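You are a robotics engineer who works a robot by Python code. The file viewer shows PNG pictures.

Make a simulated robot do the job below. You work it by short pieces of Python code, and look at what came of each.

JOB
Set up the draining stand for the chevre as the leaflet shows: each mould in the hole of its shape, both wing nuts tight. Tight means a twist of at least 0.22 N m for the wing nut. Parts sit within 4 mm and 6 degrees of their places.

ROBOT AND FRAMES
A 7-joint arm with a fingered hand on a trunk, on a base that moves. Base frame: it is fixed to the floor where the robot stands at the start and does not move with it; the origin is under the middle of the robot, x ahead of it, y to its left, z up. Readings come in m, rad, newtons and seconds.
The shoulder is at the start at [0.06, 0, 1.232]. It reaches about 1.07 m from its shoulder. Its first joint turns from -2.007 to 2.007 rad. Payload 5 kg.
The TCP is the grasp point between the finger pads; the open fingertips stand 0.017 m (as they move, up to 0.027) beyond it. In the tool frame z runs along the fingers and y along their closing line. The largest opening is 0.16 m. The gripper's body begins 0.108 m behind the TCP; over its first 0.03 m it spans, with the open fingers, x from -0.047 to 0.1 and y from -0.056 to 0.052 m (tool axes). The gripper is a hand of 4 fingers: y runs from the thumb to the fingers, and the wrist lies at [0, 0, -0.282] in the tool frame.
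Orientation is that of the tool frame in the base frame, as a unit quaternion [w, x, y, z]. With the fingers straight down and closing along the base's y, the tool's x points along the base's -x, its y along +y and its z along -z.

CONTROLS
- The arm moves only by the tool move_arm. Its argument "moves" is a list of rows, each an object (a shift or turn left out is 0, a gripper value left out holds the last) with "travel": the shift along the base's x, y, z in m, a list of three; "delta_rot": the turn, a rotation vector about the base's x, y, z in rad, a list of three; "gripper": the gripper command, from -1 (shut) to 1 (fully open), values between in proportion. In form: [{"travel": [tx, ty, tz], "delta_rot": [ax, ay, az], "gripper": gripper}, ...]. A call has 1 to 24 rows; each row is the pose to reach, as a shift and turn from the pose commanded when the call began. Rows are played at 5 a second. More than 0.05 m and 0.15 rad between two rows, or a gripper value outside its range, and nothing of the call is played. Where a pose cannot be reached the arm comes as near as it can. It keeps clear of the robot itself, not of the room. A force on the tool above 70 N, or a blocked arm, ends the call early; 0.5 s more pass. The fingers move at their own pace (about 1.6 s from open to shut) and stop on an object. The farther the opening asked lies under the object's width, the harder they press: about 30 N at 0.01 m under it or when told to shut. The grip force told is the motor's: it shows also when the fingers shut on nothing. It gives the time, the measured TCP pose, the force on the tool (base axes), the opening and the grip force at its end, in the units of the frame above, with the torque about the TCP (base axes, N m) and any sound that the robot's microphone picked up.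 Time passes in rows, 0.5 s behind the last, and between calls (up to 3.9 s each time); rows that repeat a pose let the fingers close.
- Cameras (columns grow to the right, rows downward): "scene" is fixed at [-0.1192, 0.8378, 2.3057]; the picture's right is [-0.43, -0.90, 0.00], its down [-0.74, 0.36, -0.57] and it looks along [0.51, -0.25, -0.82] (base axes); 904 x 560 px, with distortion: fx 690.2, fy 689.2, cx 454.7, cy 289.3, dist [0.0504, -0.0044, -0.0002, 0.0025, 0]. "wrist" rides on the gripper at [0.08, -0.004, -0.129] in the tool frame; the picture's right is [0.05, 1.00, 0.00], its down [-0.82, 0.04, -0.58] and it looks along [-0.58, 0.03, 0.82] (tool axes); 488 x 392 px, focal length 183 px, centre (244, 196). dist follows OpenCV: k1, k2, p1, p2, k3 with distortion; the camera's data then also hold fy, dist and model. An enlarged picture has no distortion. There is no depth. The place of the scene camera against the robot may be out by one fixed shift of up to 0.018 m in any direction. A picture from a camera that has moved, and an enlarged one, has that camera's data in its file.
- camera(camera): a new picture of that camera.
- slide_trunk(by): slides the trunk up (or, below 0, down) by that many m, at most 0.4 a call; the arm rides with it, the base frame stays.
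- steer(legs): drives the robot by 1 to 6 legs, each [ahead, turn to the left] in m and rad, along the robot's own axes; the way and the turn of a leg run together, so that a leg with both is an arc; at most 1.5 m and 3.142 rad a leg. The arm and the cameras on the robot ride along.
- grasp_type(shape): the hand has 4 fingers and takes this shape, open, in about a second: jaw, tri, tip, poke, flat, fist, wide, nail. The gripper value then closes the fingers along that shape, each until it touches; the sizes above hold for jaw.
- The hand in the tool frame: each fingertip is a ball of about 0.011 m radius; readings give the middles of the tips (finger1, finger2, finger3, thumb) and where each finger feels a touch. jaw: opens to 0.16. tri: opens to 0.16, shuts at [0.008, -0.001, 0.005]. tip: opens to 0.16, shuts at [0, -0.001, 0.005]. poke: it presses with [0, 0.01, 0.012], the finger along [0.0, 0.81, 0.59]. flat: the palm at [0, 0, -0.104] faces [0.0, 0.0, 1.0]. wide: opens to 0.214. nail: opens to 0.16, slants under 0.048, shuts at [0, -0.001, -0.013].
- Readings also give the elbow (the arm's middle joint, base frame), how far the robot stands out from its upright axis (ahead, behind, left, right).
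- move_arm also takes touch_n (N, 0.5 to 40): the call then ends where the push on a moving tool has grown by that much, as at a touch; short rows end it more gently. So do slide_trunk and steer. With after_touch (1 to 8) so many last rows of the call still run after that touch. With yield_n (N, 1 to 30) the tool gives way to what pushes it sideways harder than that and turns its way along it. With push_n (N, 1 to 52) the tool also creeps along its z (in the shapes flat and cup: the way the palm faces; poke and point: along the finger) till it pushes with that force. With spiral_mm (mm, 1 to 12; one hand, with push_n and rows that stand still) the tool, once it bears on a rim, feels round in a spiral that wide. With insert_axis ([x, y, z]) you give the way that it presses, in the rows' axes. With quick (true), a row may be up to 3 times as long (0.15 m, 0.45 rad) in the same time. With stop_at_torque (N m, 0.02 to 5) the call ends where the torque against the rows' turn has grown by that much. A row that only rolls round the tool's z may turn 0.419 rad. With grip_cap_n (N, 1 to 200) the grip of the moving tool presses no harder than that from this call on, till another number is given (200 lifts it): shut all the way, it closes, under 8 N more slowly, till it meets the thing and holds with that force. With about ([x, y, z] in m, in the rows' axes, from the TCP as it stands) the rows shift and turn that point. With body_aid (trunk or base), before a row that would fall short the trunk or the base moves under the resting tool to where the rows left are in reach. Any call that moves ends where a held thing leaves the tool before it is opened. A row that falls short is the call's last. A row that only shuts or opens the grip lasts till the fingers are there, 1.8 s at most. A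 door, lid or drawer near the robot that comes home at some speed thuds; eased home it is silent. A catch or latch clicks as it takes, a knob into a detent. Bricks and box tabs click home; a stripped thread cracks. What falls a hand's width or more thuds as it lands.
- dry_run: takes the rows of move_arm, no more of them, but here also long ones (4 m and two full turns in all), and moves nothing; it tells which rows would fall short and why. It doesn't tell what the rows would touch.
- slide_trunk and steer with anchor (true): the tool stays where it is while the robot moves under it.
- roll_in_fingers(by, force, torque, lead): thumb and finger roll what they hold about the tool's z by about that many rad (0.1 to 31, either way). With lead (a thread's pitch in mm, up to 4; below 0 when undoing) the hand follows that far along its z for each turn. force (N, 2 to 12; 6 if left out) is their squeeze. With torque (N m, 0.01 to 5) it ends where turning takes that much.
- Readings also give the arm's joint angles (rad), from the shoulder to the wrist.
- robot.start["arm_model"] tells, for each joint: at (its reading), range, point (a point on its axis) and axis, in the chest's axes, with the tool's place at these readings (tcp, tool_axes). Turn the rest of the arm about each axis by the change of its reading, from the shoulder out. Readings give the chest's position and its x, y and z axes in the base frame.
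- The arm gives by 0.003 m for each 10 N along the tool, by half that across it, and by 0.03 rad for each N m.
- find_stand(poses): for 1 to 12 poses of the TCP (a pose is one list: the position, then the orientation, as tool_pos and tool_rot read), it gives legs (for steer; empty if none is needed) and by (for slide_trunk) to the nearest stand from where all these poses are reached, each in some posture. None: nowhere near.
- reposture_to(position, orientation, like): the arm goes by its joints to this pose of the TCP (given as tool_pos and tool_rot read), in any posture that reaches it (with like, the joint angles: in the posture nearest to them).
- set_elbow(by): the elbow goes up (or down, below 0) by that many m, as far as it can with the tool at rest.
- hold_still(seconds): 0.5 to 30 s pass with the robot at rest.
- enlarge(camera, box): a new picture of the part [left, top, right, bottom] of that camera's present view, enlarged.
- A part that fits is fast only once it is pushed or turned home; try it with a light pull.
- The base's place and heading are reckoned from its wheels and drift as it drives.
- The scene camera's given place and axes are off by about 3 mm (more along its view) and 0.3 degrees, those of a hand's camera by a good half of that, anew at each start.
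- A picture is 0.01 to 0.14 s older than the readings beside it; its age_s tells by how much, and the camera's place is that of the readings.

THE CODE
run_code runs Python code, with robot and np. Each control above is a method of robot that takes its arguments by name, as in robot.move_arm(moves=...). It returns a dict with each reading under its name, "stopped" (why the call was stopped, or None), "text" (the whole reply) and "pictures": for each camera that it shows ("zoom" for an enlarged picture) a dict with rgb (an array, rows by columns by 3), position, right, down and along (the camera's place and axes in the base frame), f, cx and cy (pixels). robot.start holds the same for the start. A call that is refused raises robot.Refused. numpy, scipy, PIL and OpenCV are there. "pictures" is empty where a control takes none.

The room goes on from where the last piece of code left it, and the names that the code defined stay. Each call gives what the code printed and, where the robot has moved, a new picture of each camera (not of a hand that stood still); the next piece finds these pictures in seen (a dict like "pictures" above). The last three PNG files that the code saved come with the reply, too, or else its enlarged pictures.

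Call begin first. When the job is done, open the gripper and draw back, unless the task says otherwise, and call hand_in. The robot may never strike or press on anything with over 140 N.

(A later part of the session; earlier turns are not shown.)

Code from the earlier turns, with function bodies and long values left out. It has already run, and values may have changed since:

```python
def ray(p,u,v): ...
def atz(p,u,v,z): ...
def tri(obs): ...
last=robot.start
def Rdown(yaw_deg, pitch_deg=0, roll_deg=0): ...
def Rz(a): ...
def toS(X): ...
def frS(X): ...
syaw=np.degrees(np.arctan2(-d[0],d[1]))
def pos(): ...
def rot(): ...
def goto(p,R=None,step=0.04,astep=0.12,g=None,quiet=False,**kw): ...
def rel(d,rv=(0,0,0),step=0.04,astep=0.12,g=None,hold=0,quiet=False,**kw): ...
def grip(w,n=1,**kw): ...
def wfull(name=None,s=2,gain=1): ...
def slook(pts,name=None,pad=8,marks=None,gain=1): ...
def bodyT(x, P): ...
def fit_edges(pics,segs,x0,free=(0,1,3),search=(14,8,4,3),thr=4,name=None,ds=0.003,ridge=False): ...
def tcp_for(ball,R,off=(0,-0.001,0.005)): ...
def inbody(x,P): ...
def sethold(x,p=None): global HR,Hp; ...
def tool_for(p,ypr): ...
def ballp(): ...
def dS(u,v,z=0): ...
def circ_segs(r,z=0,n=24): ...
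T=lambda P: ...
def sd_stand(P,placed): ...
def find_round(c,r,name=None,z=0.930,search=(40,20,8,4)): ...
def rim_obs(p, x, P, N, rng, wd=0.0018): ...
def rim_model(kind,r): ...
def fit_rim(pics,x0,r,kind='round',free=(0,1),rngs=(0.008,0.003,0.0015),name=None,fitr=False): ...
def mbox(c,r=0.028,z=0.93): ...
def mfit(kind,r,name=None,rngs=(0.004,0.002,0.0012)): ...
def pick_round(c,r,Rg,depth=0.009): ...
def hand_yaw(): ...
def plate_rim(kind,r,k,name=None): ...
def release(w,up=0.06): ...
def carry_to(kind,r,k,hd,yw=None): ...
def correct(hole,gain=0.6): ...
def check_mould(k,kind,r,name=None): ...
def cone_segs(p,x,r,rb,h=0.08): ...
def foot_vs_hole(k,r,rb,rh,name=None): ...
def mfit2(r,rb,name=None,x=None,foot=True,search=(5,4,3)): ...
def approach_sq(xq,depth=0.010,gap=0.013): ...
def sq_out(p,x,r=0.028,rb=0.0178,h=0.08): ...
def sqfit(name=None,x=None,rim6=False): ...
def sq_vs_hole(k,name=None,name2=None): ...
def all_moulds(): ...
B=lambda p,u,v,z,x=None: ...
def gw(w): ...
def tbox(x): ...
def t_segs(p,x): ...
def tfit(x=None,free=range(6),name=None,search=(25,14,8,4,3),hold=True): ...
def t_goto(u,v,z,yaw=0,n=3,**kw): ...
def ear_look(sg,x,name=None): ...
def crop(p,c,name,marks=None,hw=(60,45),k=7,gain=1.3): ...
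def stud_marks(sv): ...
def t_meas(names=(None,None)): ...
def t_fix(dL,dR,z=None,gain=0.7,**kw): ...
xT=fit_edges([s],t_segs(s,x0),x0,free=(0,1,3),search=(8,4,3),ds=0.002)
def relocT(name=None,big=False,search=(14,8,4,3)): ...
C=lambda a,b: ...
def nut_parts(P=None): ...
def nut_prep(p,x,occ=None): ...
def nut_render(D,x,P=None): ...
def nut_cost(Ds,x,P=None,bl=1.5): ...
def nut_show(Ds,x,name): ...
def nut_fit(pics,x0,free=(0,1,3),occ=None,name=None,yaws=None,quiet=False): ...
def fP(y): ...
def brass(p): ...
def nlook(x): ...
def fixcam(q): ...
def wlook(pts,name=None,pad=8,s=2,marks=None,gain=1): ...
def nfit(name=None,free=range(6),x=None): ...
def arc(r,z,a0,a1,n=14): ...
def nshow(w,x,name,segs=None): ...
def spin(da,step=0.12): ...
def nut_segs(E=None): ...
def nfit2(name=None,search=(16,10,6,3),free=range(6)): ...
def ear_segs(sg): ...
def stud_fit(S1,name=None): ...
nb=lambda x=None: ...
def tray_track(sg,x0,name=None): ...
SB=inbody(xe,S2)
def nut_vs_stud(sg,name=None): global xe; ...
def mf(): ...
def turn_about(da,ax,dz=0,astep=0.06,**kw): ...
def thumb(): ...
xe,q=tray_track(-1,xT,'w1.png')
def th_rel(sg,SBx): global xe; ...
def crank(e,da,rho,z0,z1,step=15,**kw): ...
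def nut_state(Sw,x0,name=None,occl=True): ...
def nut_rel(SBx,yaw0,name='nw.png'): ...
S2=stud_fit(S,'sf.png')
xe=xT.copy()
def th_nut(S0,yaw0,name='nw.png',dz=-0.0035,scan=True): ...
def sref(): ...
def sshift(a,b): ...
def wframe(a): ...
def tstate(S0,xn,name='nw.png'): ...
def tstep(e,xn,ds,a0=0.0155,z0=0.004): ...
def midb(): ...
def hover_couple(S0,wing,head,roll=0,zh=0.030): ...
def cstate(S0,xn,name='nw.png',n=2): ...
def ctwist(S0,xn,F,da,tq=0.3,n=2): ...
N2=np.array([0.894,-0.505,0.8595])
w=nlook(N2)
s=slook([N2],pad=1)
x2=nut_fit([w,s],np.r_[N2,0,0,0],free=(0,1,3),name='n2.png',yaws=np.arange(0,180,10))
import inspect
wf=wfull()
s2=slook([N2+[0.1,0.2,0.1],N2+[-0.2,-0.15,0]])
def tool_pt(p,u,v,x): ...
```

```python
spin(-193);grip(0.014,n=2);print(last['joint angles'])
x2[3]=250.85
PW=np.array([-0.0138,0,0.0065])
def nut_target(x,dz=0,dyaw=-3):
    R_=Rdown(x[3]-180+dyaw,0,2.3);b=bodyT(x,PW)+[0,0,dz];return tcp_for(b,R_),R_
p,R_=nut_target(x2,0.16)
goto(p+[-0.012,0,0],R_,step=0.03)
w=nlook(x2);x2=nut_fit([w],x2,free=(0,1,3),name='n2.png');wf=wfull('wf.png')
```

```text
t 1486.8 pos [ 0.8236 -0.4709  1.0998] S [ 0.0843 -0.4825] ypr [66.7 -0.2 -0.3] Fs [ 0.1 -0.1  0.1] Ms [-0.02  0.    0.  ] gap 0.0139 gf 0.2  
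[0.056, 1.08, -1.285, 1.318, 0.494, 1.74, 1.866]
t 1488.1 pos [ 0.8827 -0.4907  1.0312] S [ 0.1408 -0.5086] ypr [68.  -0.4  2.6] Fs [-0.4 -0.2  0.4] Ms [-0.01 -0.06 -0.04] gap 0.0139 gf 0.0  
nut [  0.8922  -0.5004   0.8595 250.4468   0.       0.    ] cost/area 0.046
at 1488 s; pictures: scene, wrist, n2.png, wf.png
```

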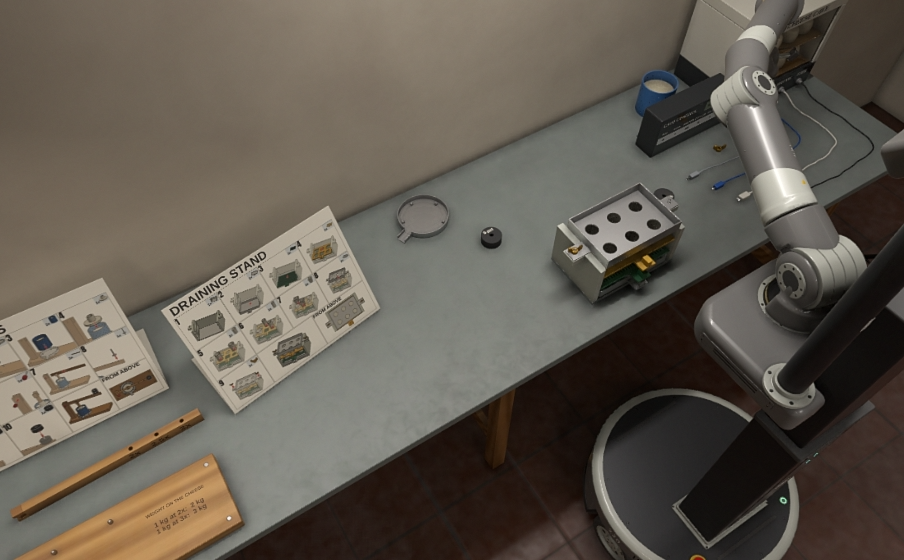

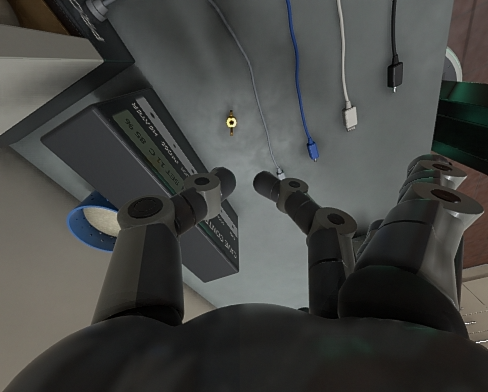

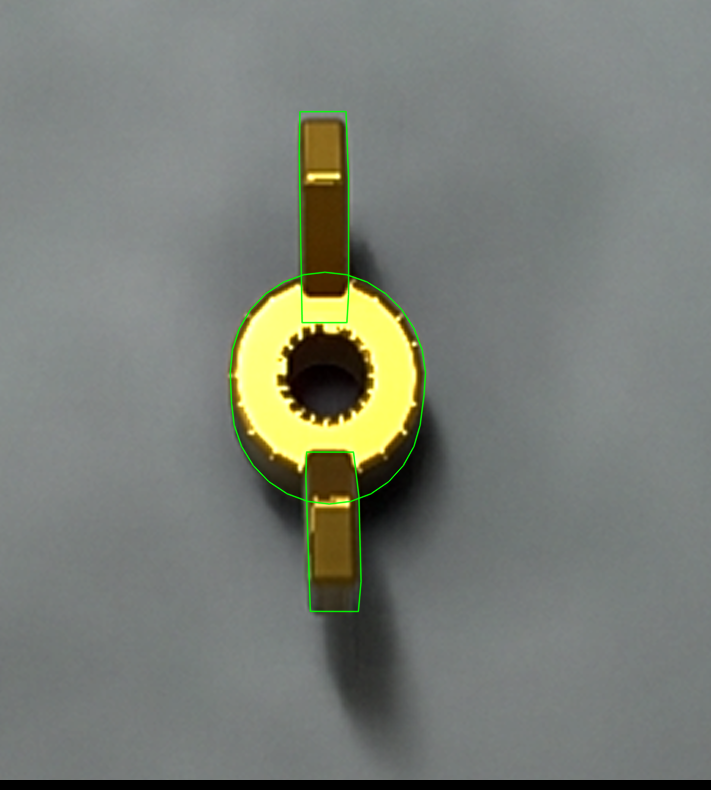

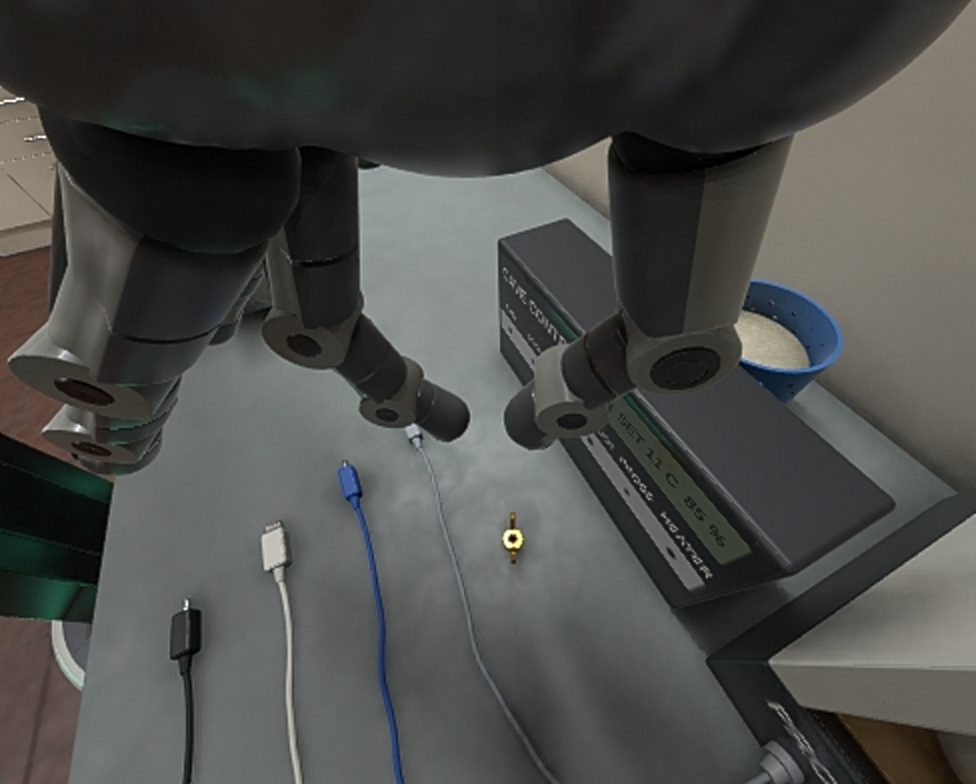

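```python
p,R_=nut_target(x2,0.035)
goto(p+[-0.008,0,0],R_,step=0.005,touch_n=3)
w=nlook(x2);x2=nut_fit([w],x2,free=(0,1,3),name='n2.png');print(inbody(x2,ballp())-PW)
wf=wfull('wf.png')
```

```text
t 1494.2 pos [ 0.8888 -0.4889  0.9069] S [ 0.1471 -0.5075] ypr [67.3  0.2  2.4] Fs [ 0.2  0.3 -0.5] Ms [-0.01  0.02  0.02] gap 0.0139 gf 0.0  
nut [  0.8924  -0.5008   0.8595 250.3369   0.       0.    ] cost/area 0.039
[ 0.0039 -0.0067  0.0359]
at 1494 s; pictures: scene, wrist, n2.png, wf.png
```

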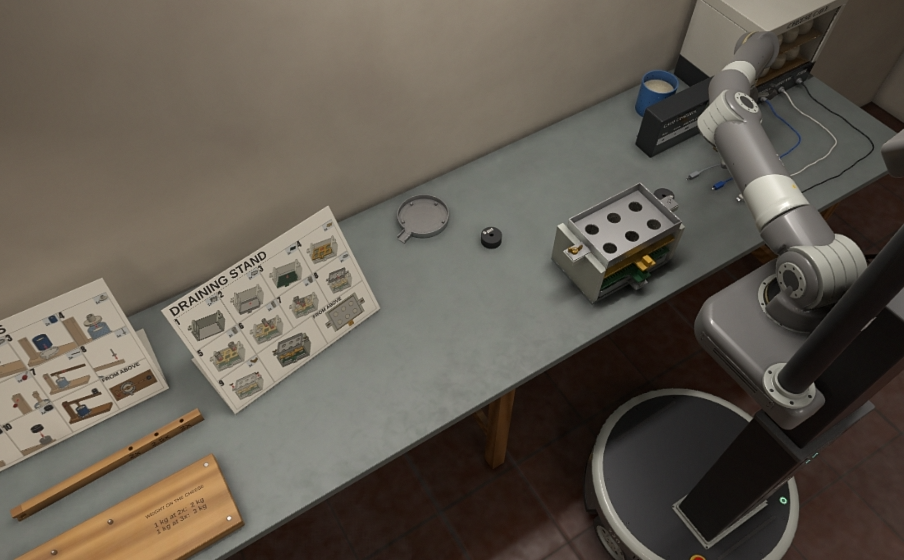

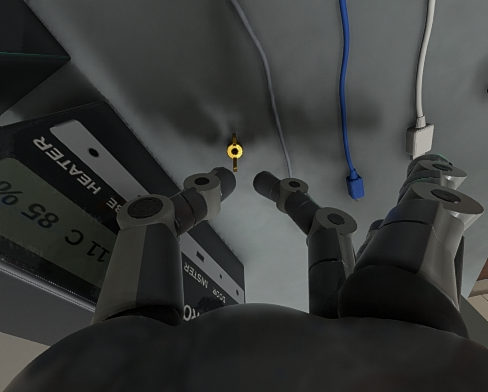

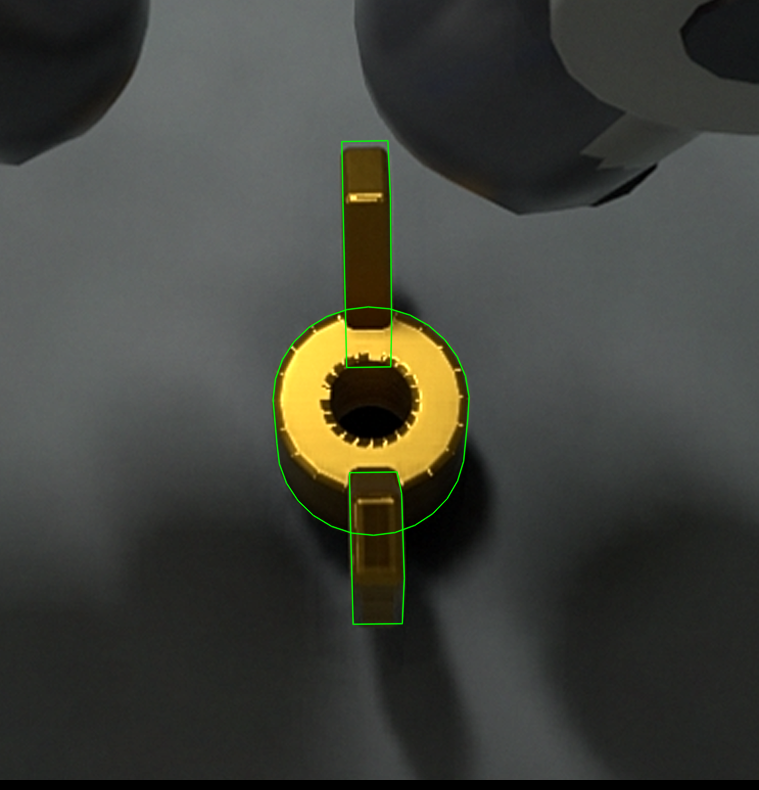

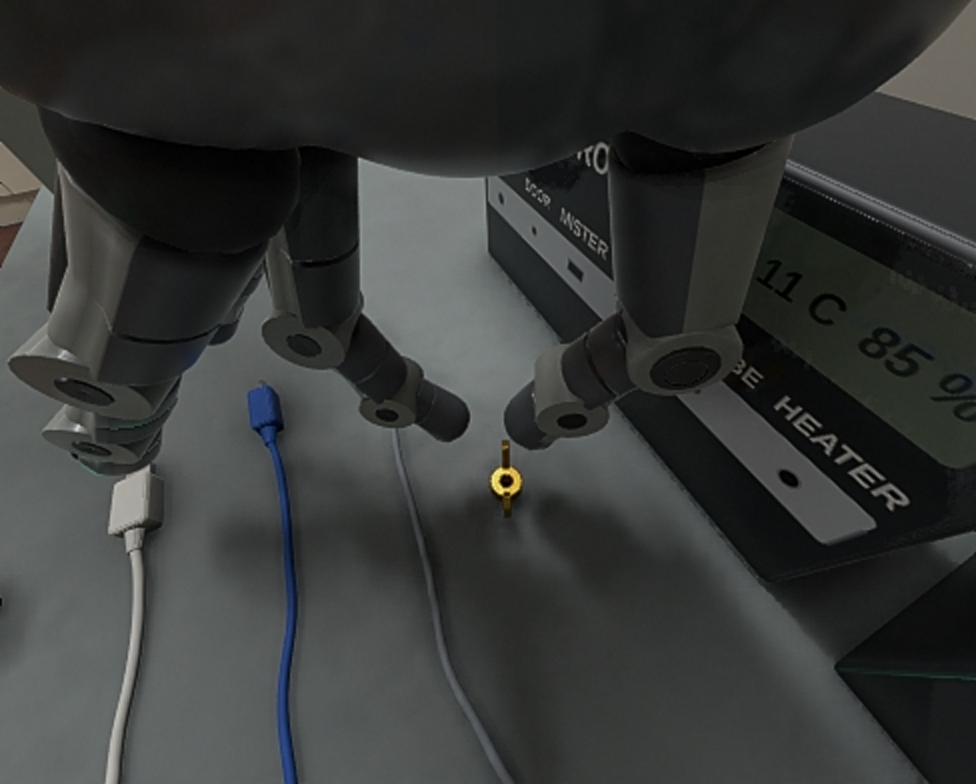

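```python
print('blue plug',atz(wf,263,385,0.857),atz(wf,268,440,0.857),'white',atz(wf,135,480,0.857))
def ball_err(x): return bodyT(x,PW)-ballp()
d=ball_err(x2);rel([d[0],d[1],d[2]+0.016],step=0.003,touch_n=2.5)
x2=nut_fit([nlook(x2)],x2,free=(0,1,3));d=ball_err(x2);print(d)
rel([d[0]*0.8,d[1]*0.8,d[2]],step=0.002,touch_n=2.5)
t=np.array(last['fingertips']);occ=[np.r_[pos()+rot().apply(t[i]),0.0115] for i in(1,3)]
x2=nut_fit([nlook(x2)],x2,free=(0,1,3),occ=occ,name='n2.png');print(inbody(x2,ballp())-PW,mf())
```

```text
blue plug [ 0.7725 -0.3882  0.857 ] [ 0.7753 -0.4304  0.857 ] white [ 0.7074 -0.43    0.857 ]
t 1496.3 pos [ 0.8966 -0.4866  0.886 ] S [ 0.1551 -0.506 ] ypr [67.3  0.2  2.4] Fs [-0.5  0.5 -0.6] Ms [ 0.01 -0.02 -0.02] gap 0.0139 gf 0.1  
nut [  0.8925  -0.5      0.8595 250.5284   0.       0.    ] cost/area 0.039
[-0.0002 -0.0001 -0.015 ]
t 1498.2 pos [ 0.8953 -0.4867  0.8719] S [ 0.1538 -0.506 ] ypr [67.3  0.2  2.4] Fs [ 0.1 -0.6 -0.1] Ms [-0.01  0.02  0.  ] gap 0.0139 gf 0.0  
nut [  0.8922  -0.5004   0.8595 250.4251   0.       0.    ] cost/area 0.114
[-0.0001 -0.0009  0.0009] (array([-0.2456,  0.5006,  0.03  ]), array([ 0.0022,  0.0199, -0.02  ]))
at 1499 s; pictures: scene, wrist, n2.png
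```

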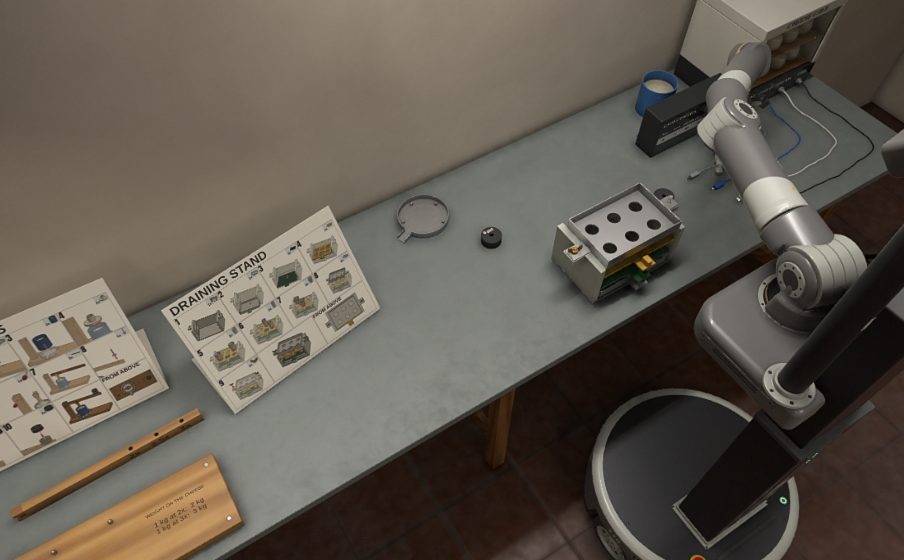

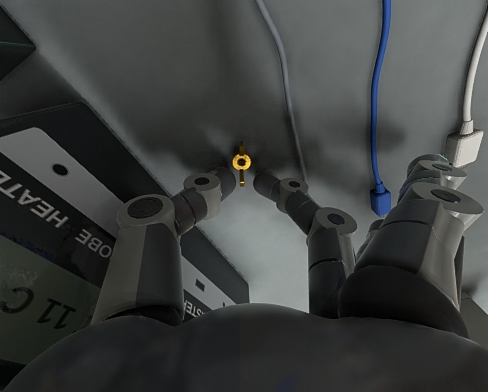

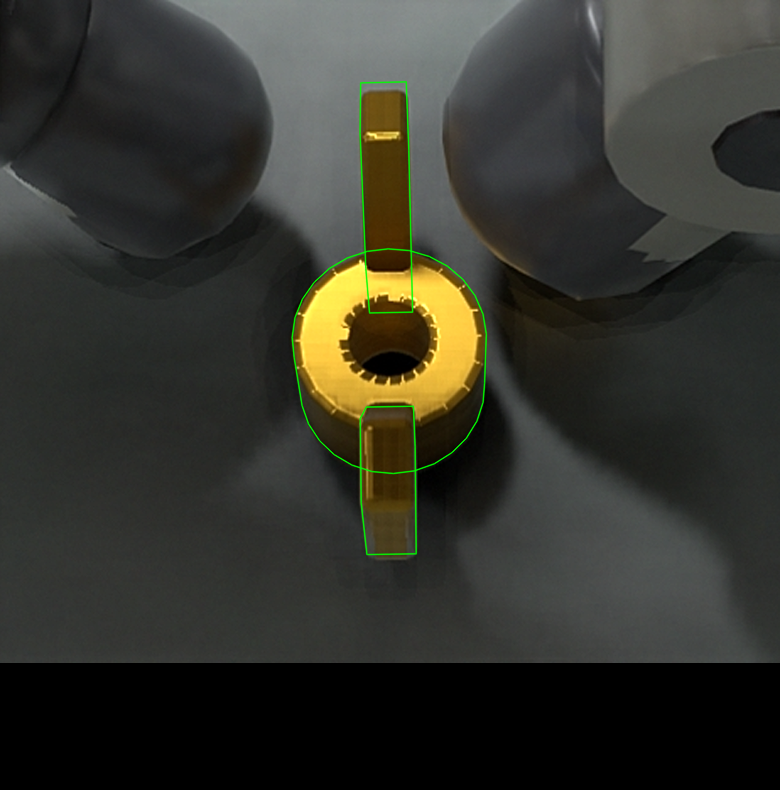

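```python
rel(rot().apply([0,-0.001,0.0005]),quiet=True,touch_n=2.5)
grip(0.008,grip_cap_n=20);grip(0,n=3);print(last['fingertips'])
sethold(x2)
x,w=nfit2()
rel([-0.004,0,0.012],step=0.004);x,w=nfit2('n2.png');print(x)
```

```text
t 1500.4 pos [ 0.8966 -0.4862  0.8717] S [ 0.1551 -0.5056] ypr [67.3  0.2  2.4] Fs [-0.  -0.1  0. ] Ms [-0.   -0.01 -0.04] gap 0.0083 gf 4.5  {'touch': [None, [0.0, 0.0005, 0.0043], None, [0.0005, -0.003, 0.0026]]}
t 1501.5 pos [ 0.8965 -0.4862  0.8716] S [ 0.155  -0.5056] ypr [67.3  0.2  2.4] Fs [ 0.1 -0.   0.1] Ms [-0.03 -0.03  0.02] gap 0.0071 gf 20.1  {'touch': [None, [-0.0002, 0.0014, 0.0026], None, [0.0, -0.0036, 0.0033]]}
[[0.0295, 0.0965, 0.004], [0.0004, 0.009, 0.0041], [-0.0303, 0.0962, 0.0038], [-0.0002, -0.0121, 0.0019]]
hold [ 0.0147 -0.0021  0.0121] [-176.85    0.09    2.36]
 n 139 of 146 inl 120 med 0.47 S [   0.1489   -0.5181    0.8606 -117.5648    1.1914    2.5688] ball [-0.0139  0.0007  0.0057] rel [-178.5    1.4    4.9]
t 1502.7 pos [ 0.8924 -0.4879  0.8836] S [ 0.1508 -0.5069] ypr [67.3  0.2  2.4] Fs [-0.1  0.2 -0.2] Ms [ 0.02 -0.02  0.  ] gap 0.0071 gf 20.2  {'touch': [None, [0.0001, 0.0006, 0.0024], None, [0.0, -0.0025, 0.0024]]}
 n 144 of 146 inl 113 med 0.52 S [   0.1447   -0.5193    0.8725 -117.6378    1.4059    2.5368] ball [-0.0139  0.0007  0.0057] rel [-178.6    1.6    4.9]
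[   0.8876   -0.5009    0.8725 -111.3552    1.4059    2.5368]
at 1503 s; pictures: scene, wrist, n2.png
```

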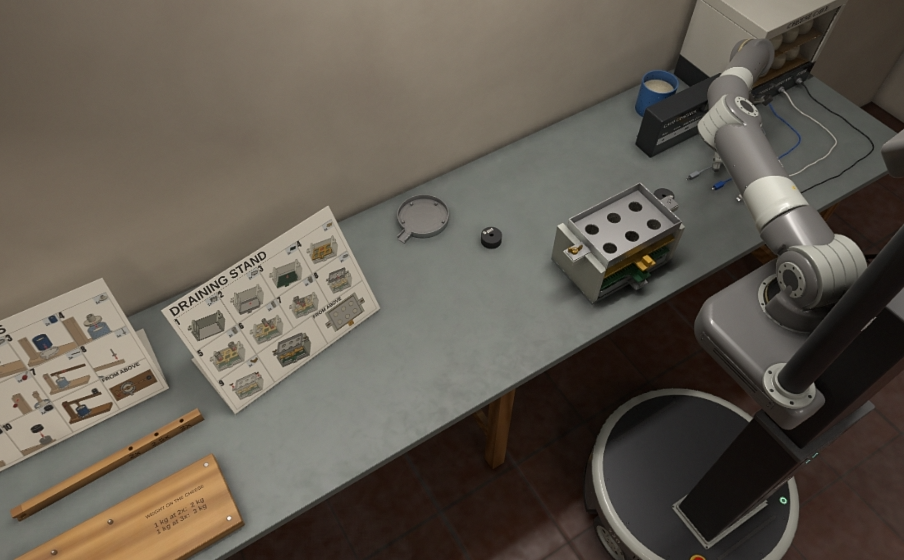

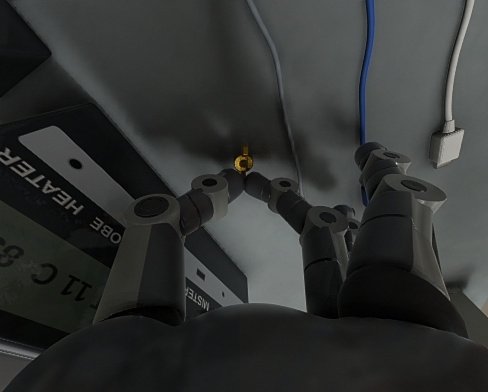

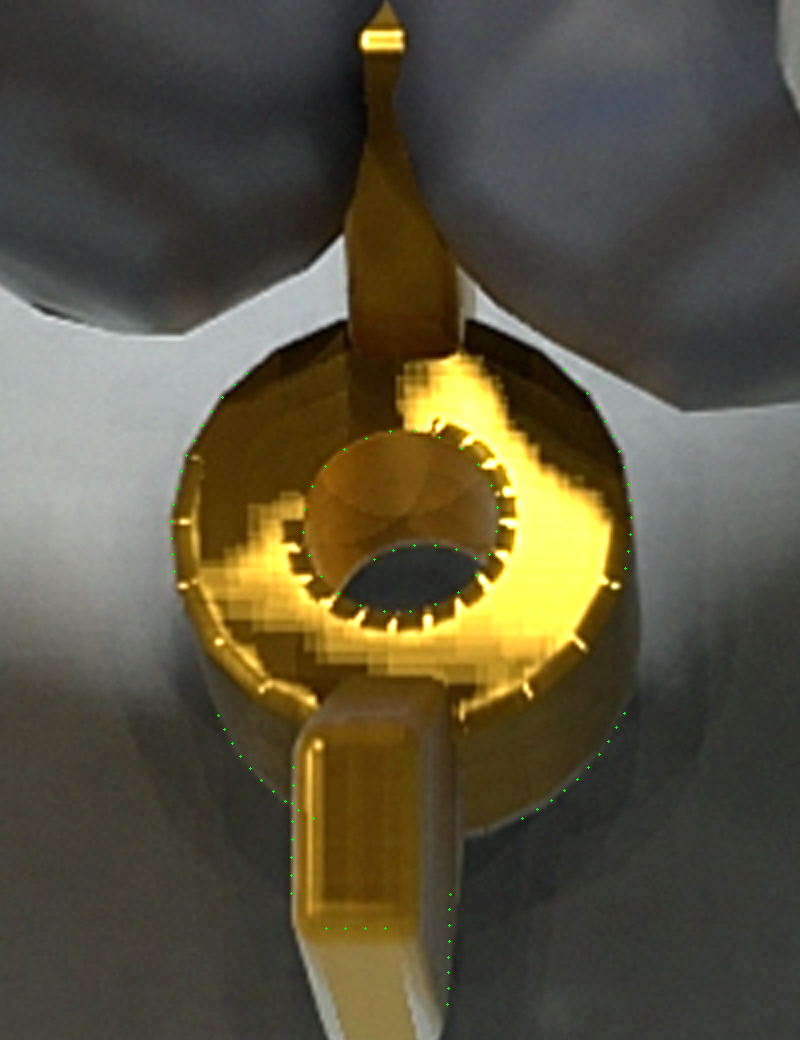

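```python
rel([-0.025,0,0.03],step=0.01);goto([0.82,-0.43,1.06],None,step=0.025)
x,w=nfit2()
spin(213);print(last['joint angles'],hand_yaw())
x,w=nfit2()
SR=frS([-0.005,-0.147,1.0085]);print(SR)
ny=-80+180+1.4
p,R_=tool_for([0.76,-0.27,1.085],[ny,0,0]);goto(p,R_,step=0.025)
p,R_=tool_for(SR+dS([0,-0.018,0.045]) if 'dS' in globals() else None,[ny,0,0]);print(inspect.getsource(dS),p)
goto(p,R_,step=0.012,touch_n=4)
x,w=nfit2()
xe=xT.copy();xe,q=tray_track(+1,xe,'tt.png');print(xe,q,xT)
S2=stud_fit(SR,'sf.png');print(S2-SR,inbody(xe,S2))
```

```text
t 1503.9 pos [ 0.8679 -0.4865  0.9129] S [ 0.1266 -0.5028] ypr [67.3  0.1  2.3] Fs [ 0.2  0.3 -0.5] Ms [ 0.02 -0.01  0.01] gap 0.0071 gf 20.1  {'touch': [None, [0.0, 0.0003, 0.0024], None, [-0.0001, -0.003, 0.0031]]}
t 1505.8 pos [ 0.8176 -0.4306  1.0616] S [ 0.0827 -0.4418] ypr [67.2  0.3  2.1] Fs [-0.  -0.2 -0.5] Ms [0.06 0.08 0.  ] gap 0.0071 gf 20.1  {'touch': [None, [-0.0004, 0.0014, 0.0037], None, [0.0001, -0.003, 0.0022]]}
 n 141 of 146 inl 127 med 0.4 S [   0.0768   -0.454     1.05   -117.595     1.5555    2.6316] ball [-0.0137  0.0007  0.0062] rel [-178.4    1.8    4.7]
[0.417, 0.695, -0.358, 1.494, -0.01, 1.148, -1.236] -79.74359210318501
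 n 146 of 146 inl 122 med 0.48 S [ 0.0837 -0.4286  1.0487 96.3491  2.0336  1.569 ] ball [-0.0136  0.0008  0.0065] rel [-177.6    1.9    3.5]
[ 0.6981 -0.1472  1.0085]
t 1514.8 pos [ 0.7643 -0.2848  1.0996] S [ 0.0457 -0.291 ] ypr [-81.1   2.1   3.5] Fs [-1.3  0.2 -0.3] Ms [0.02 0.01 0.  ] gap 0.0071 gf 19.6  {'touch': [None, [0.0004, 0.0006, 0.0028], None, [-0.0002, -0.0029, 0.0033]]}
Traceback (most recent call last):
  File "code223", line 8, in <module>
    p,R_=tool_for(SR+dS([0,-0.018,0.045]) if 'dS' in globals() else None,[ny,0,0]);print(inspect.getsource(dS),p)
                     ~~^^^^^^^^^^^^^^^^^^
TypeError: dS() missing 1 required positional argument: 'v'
at 1515 s; pictures: scene, wrist, 1999_zoom.png, 2003_zoom.png
```

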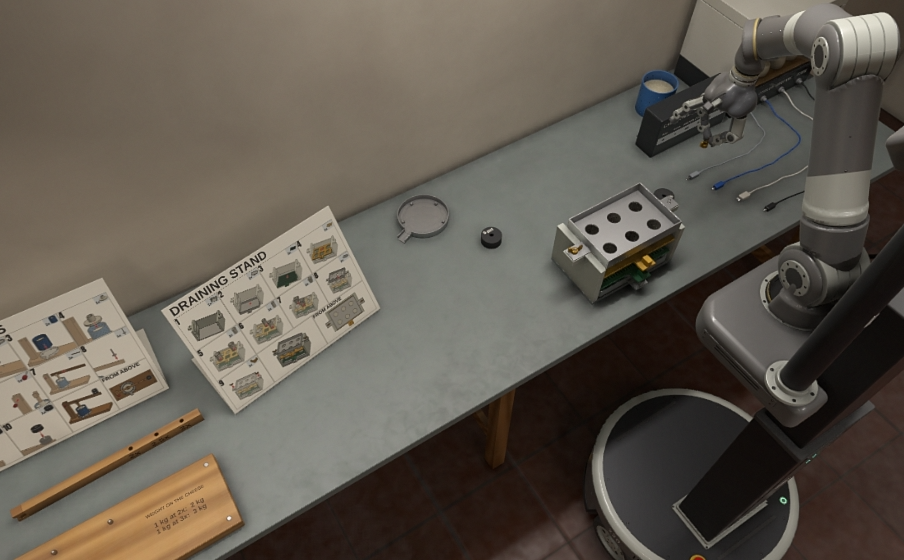

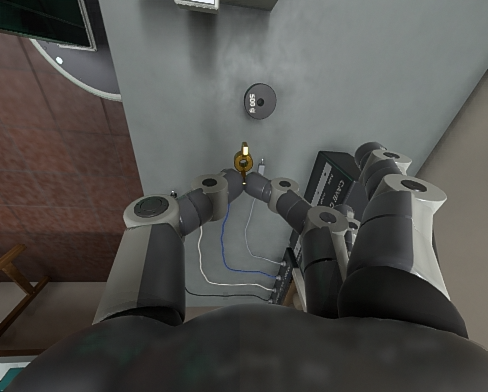

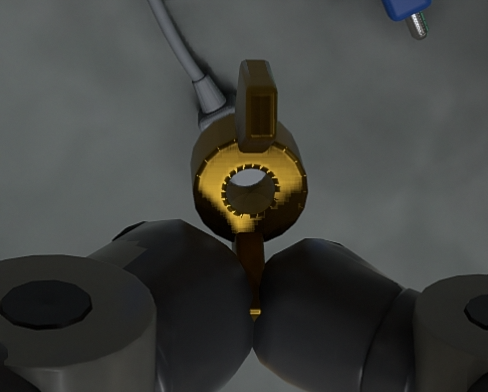

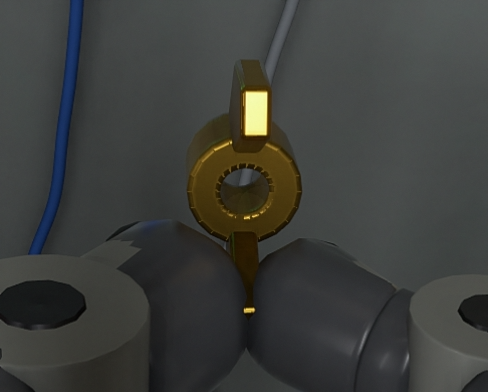

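```python
p,R_=tool_for(SR+Rz(syaw).apply([0.018,0,0.05]),[ny,0,0]);goto(p,R_,step=0.015)
p,R_=tool_for(SR+Rz(syaw).apply([0.018,0,0.022]),[ny,0,0]);goto(p,R_,step=0.005,touch_n=3)
x,w=nfit2()
xe=xT.copy();xe,q=tray_track(+1,xe,'tt.png');print(xe,q,xT)
S2=stud_fit(SR,'sf.png');print(S2-SR,inbody(xe,S2))
```

```text
t 1517.2 pos [ 0.7161 -0.1581  1.0683] S [ 0.0117 -0.1598] ypr [-81.1   2.3   3.3] Fs [-0.5  1.1 -1.1] Ms [-0.01  0.    0.  ] gap 0.0071 gf 20.0  {'touch': [None, [-0.0007, 0.0004, 0.0033], None, [-0.0003, -0.0035, 0.0024]]}
t 1518.8 pos [ 0.7206 -0.158   1.04  ] S [ 0.0162 -0.1602] ypr [-80.5   2.    3.6] Fs [-0.4  0.9  0.5] Ms [-0.01  0.03 -0.01] gap 0.0071 gf 20.0  {'touch': [None, [-0.0002, 0.0016, 0.0029], None, [0.0004, -0.0028, 0.0025]]}
 n 144 of 146 inl 118 med 0.65 S [ 0.0151 -0.1463  1.0288 97.2358 -0.7636  1.6826] ball [-0.0136  0.0015  0.0063] rel [-175.9    1.     5.4]
[  0.6828  -0.0022   0.9947 -83.5563   0.       0.    ] n 286 of 292 inl 244 med 0.46 [  0.6823  -0.0008   0.9945 -83.5528   0.       0.    ]
stud [-0.0037 -0.147   1.0085] n 29 of 40 inl 17 med 1.26
[0.0013 0.0002 0.    ] [0.1458 0.0002 0.0138]
at 1519 s; pictures: scene, wrist, tt.png, sf.png
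```

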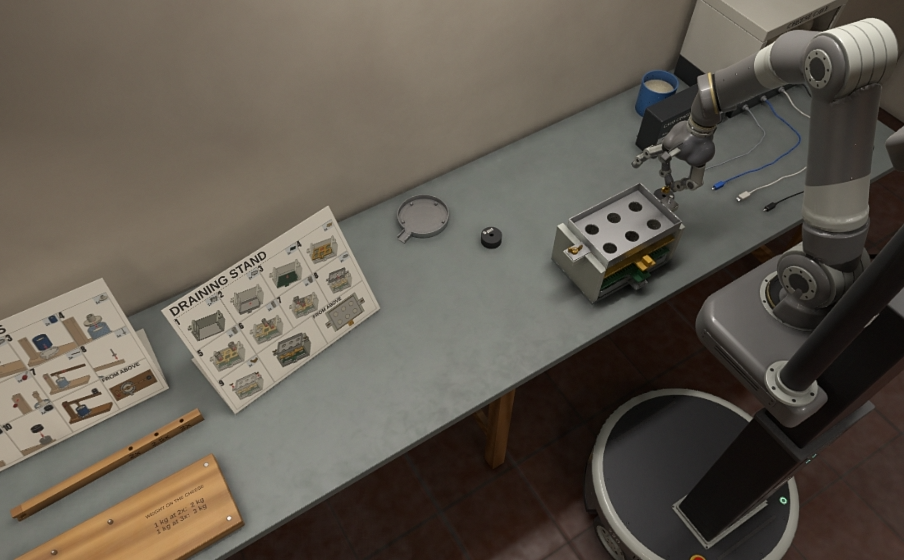

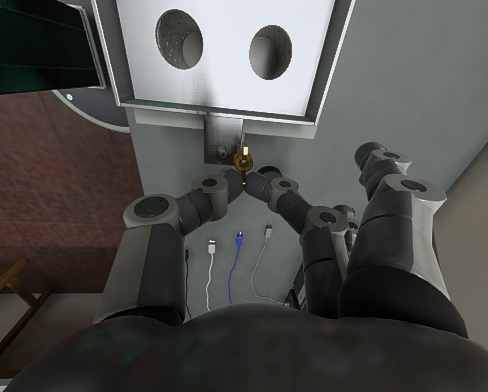

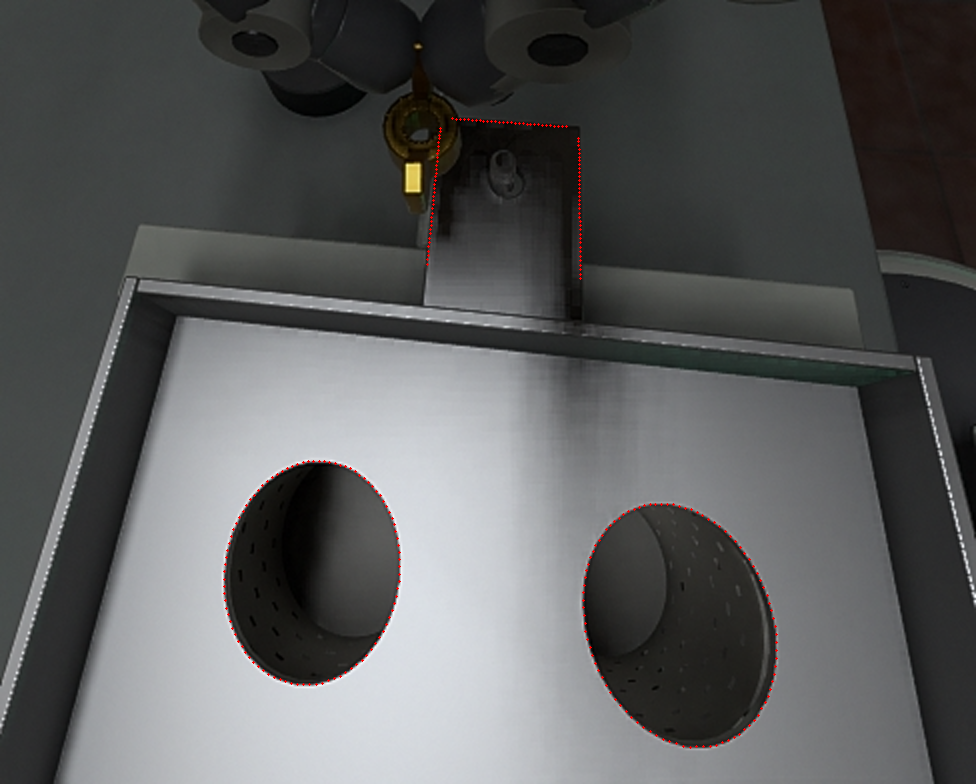

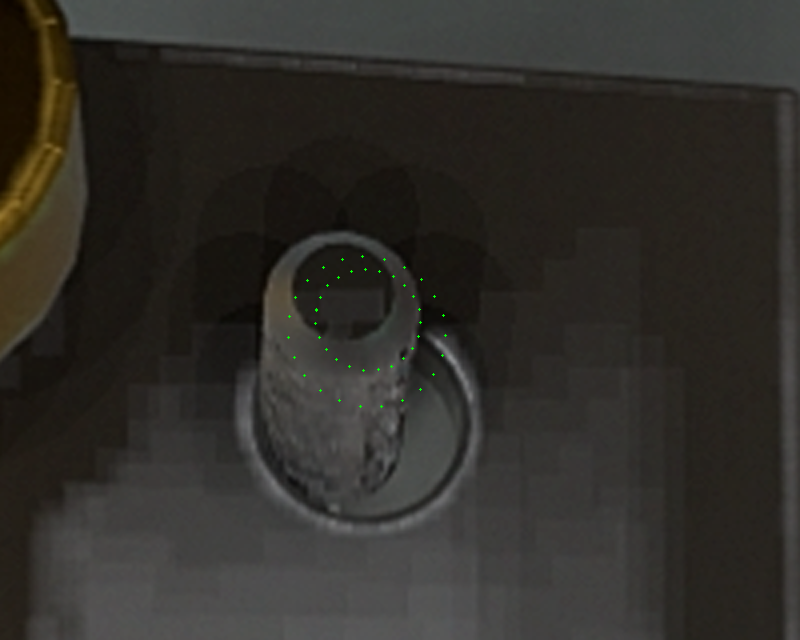

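```python
S1=S2+Rz(syaw).apply([0.00096,-0.0012,0])
ws=wlook([S1],pad=1)
xs2=fit_edges([ws],circ_segs(0.0019,n=20),np.r_[S1,0,0,0],free=(0,1),search=(4,3,2),ds=0.0003,thr=1)
S3=xs2[:3];crop(ws,S1,'sf.png',[S3+[r_*np.cos(t),r_*np.sin(t),z_] for t in np.linspace(0,6.28,24) for r_,z_ in((0.002,0),(0.003,-0.0012),(0.003,-0.014))],hw=(200,160),k=2,gain=1.8)
SBL=SB.copy();SBR=inbody(xe,S3);print(toS(S3),SBR)
```

```text
fit [ 0.7005 -0.148   1.0085  0.      0.      0.    ] n 20 of 20 inl 19 med 0.69
[-0.0027 -0.148   1.0085] [0.1469 0.0012 0.0138]
at 1519 s; pictures: sf.png
```

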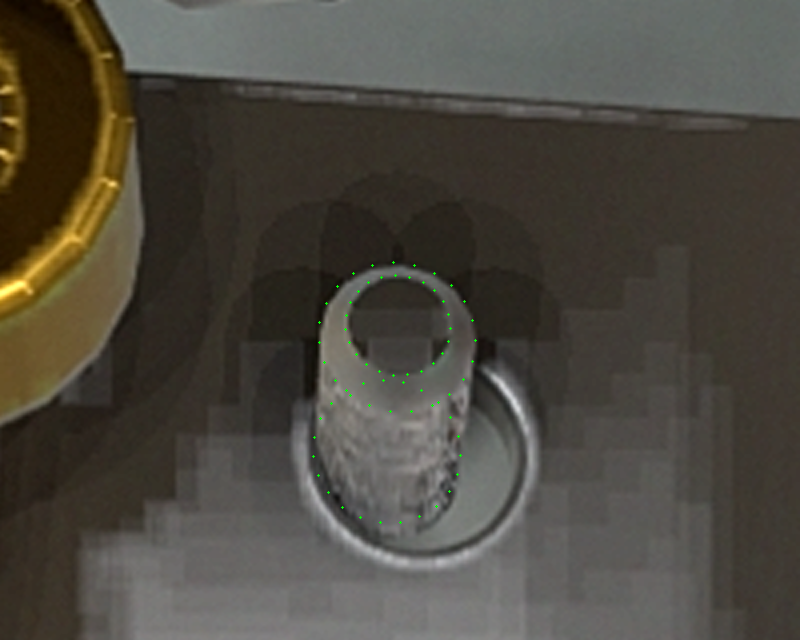

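```python
SB=SBR.copy()
xs=[nfit2()[0] for _ in range(2)];x=np.mean(xs,0);sethold(x)
S=bodyT(xe,SB)
p,R_=tool_for(S+[0,0,0.0098+0.005],[x[3],-0.0,0.5]);d=p-pos();rv=(R_*rot().inv()).as_rotvec();print(d,np.degrees(rv))
rel(d*[1,1,0],rv,step=0.004,touch_n=3);rel(d*[0,0,1],step=0.002,touch_n=2.5)
e=nut_vs_stud(+1,'n2.png')
```

```text
n 144 of 146 inl 116 med 0.55 S [ 0.0151 -0.1462  1.0289 97.1189 -0.1248  1.6239] ball [-0.0138  0.0015  0.006 ] rel [-176.     1.6    5.3]
 n 144 of 146 inl 120 med 0.61 S [ 0.0151 -0.1463  1.0288 97.2409 -0.7779  1.6849] ball [-0.0136  0.0015  0.0063] rel [-175.9    0.9    5.4]
hold [ 0.0136 -0.001   0.0116] [-175.96    1.27    5.37]
[-0.0177 -0.0037 -0.0055] [-0.1702 -1.2278 -0.0045]
t 1520.1 pos [ 0.6996 -0.1625  1.0409] S [-0.0052 -0.1624] ypr [-80.6   1.5   4.4] Fs [0.6 0.2 0.1] Ms [ 0.04 -0.02  0.01] gap 0.0069 gf 20.0  {'touch': [None, [0.0002, 0.0013, 0.0033], None, [-0.0002, -0.0031, 0.0035]]}
t 1521.1 pos [ 0.7022 -0.162   1.0355] S [-0.0026 -0.1621] ypr [-80.6   1.9   4.7] Fs [ 0.  -0.8 -0.7] Ms [-0.06  0.03  0.02] gap 0.0069 gf 19.6  {'touch': [None, [0.0001, 0.0008, 0.0036], None, [-0.0004, -0.0031, 0.002]]}
 n 144 of 146 inl 119 med 0.54 S [-0.0033 -0.1482  1.0242 96.4317 -0.3812  0.3453] ball [-0.0137  0.0015  0.0063] rel [-176.5    1.2    5.2]
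nut bottom - stud [-0.      0.0001  0.0053] n 280 of 292 inl 252 med 0.38
at 1521 s; pictures: scene, wrist, n2.png
```

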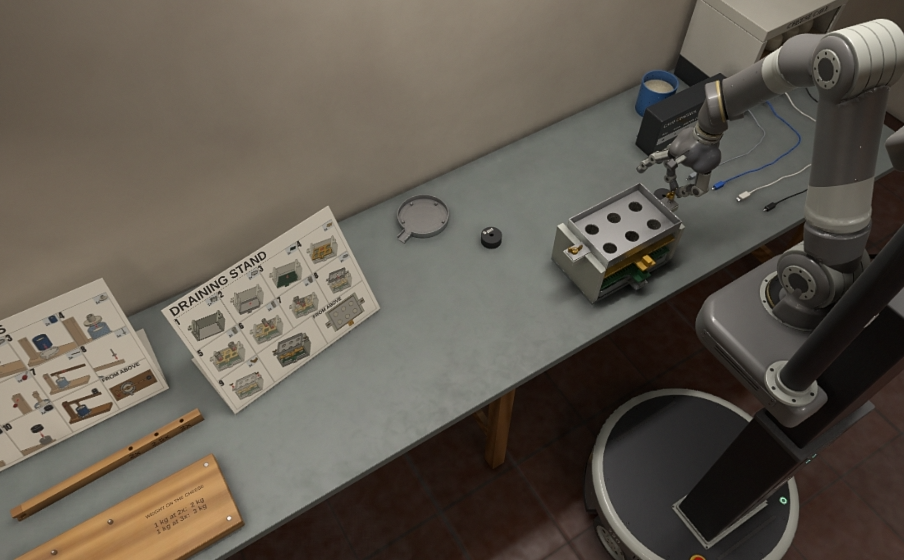

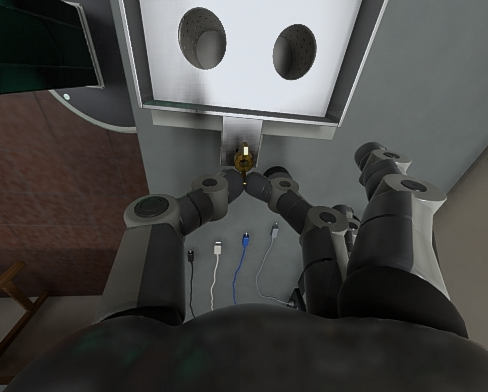

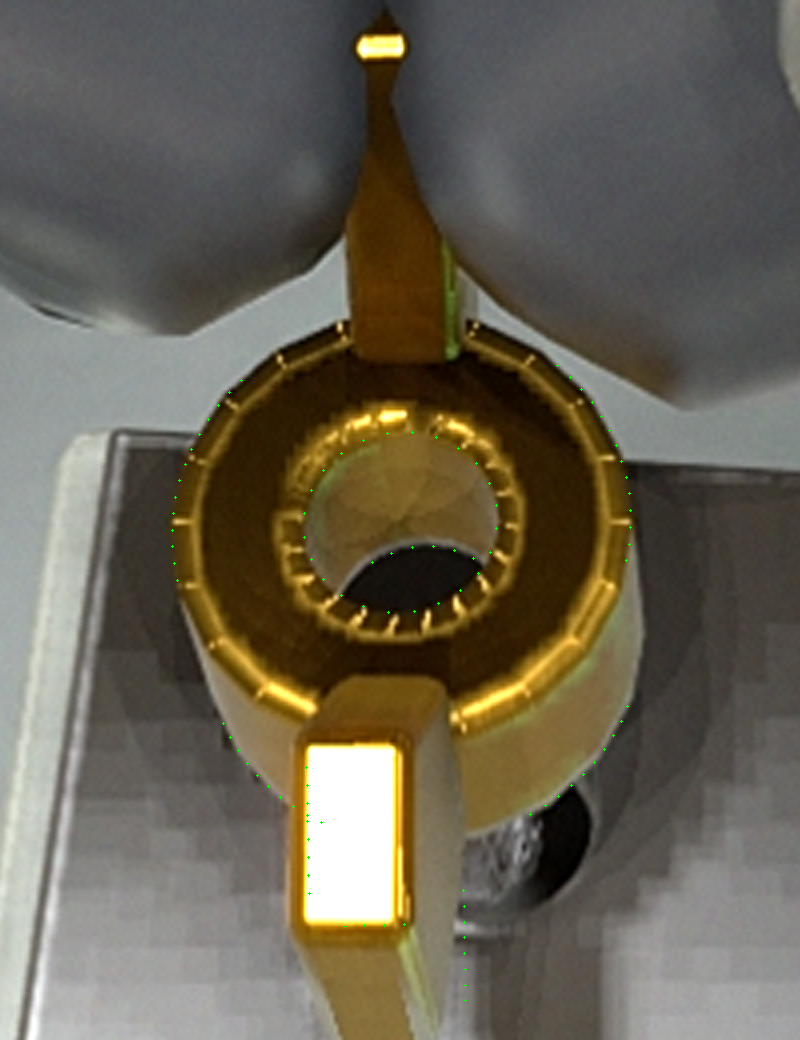

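```python
for i in range(5):
    r=rel([-0.6*e[0],-0.6*e[1],-0.002] if np.hypot(*e[:2])>0.0004 else [0,0,-0.002],step=0.001,touch_n=2.5,quiet=True)
    F,M=mf();print('F',np.round(F,1),end=' ')
    e=nut_vs_stud(+1,'n2.png')
    if r['stopped'] or np.linalg.norm(F)>1.8: break
```

```text
F [ 0.1 -0.  -0.1]  n 143 of 146 inl 119 med 0.56 S [-0.0034 -0.1486  1.0215 96.6847 -0.6118  0.5609] ball [-0.0136  0.0016  0.0064] rel [-176.3    1.     5.4]
nut bottom - stud [-0.      0.      0.0029] n 288 of 292 inl 247 med 0.41
F [-0.3 -0.  -0.1]  n 144 of 146 inl 116 med 0.6 S [-0.003  -0.1479  1.0199 96.4986 -0.6453  0.2716] ball [-0.0137  0.0015  0.0062] rel [-176.5    1.     5.2]
nut bottom - stud [ 0.0006 -0.0003  0.0019] n 285 of 292 inl 257 med 0.36
F [ 0.2 -0.4 -0.1]  n 146 of 146 inl 112 med 0.73 S [-0.0034 -0.1474  1.0186 95.5779 -0.6746 -0.445 ] ball [-0.0136  0.0012  0.0065] rel [-177.4    1.     4.3]
nut bottom - stud [ 0.      0.0003 -0.0003] n 290 of 292 inl 260 med 0.4
F [ 0.2  0.1 -0.3]  n 145 of 146 inl 111 med 0.7 S [-0.0039 -0.1493  1.0167 95.6175 -0.7048 -0.361 ] ball [-0.0136  0.0012  0.0067] rel [-177.4    1.     4.4]
nut bottom - stud [ 0.     -0.0008 -0.0023] n 286 of 292 inl 266 med 0.39
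F [-0.2 -0.  -0.2]  n 133 of 146 inl 75 med 1.29 S [-0.0031 -0.1491  1.0082 95.3217 -0.4387 -0.0795] ball [-0.0116  0.0015  0.012 ] rel [-177.6    1.3    4.7]
nut bottom - stud [ 0.0011 -0.002  -0.0104] n 281 of 292 inl 259 med 0.34
at 1528 s; pictures: scene, wrist, n2.png
```

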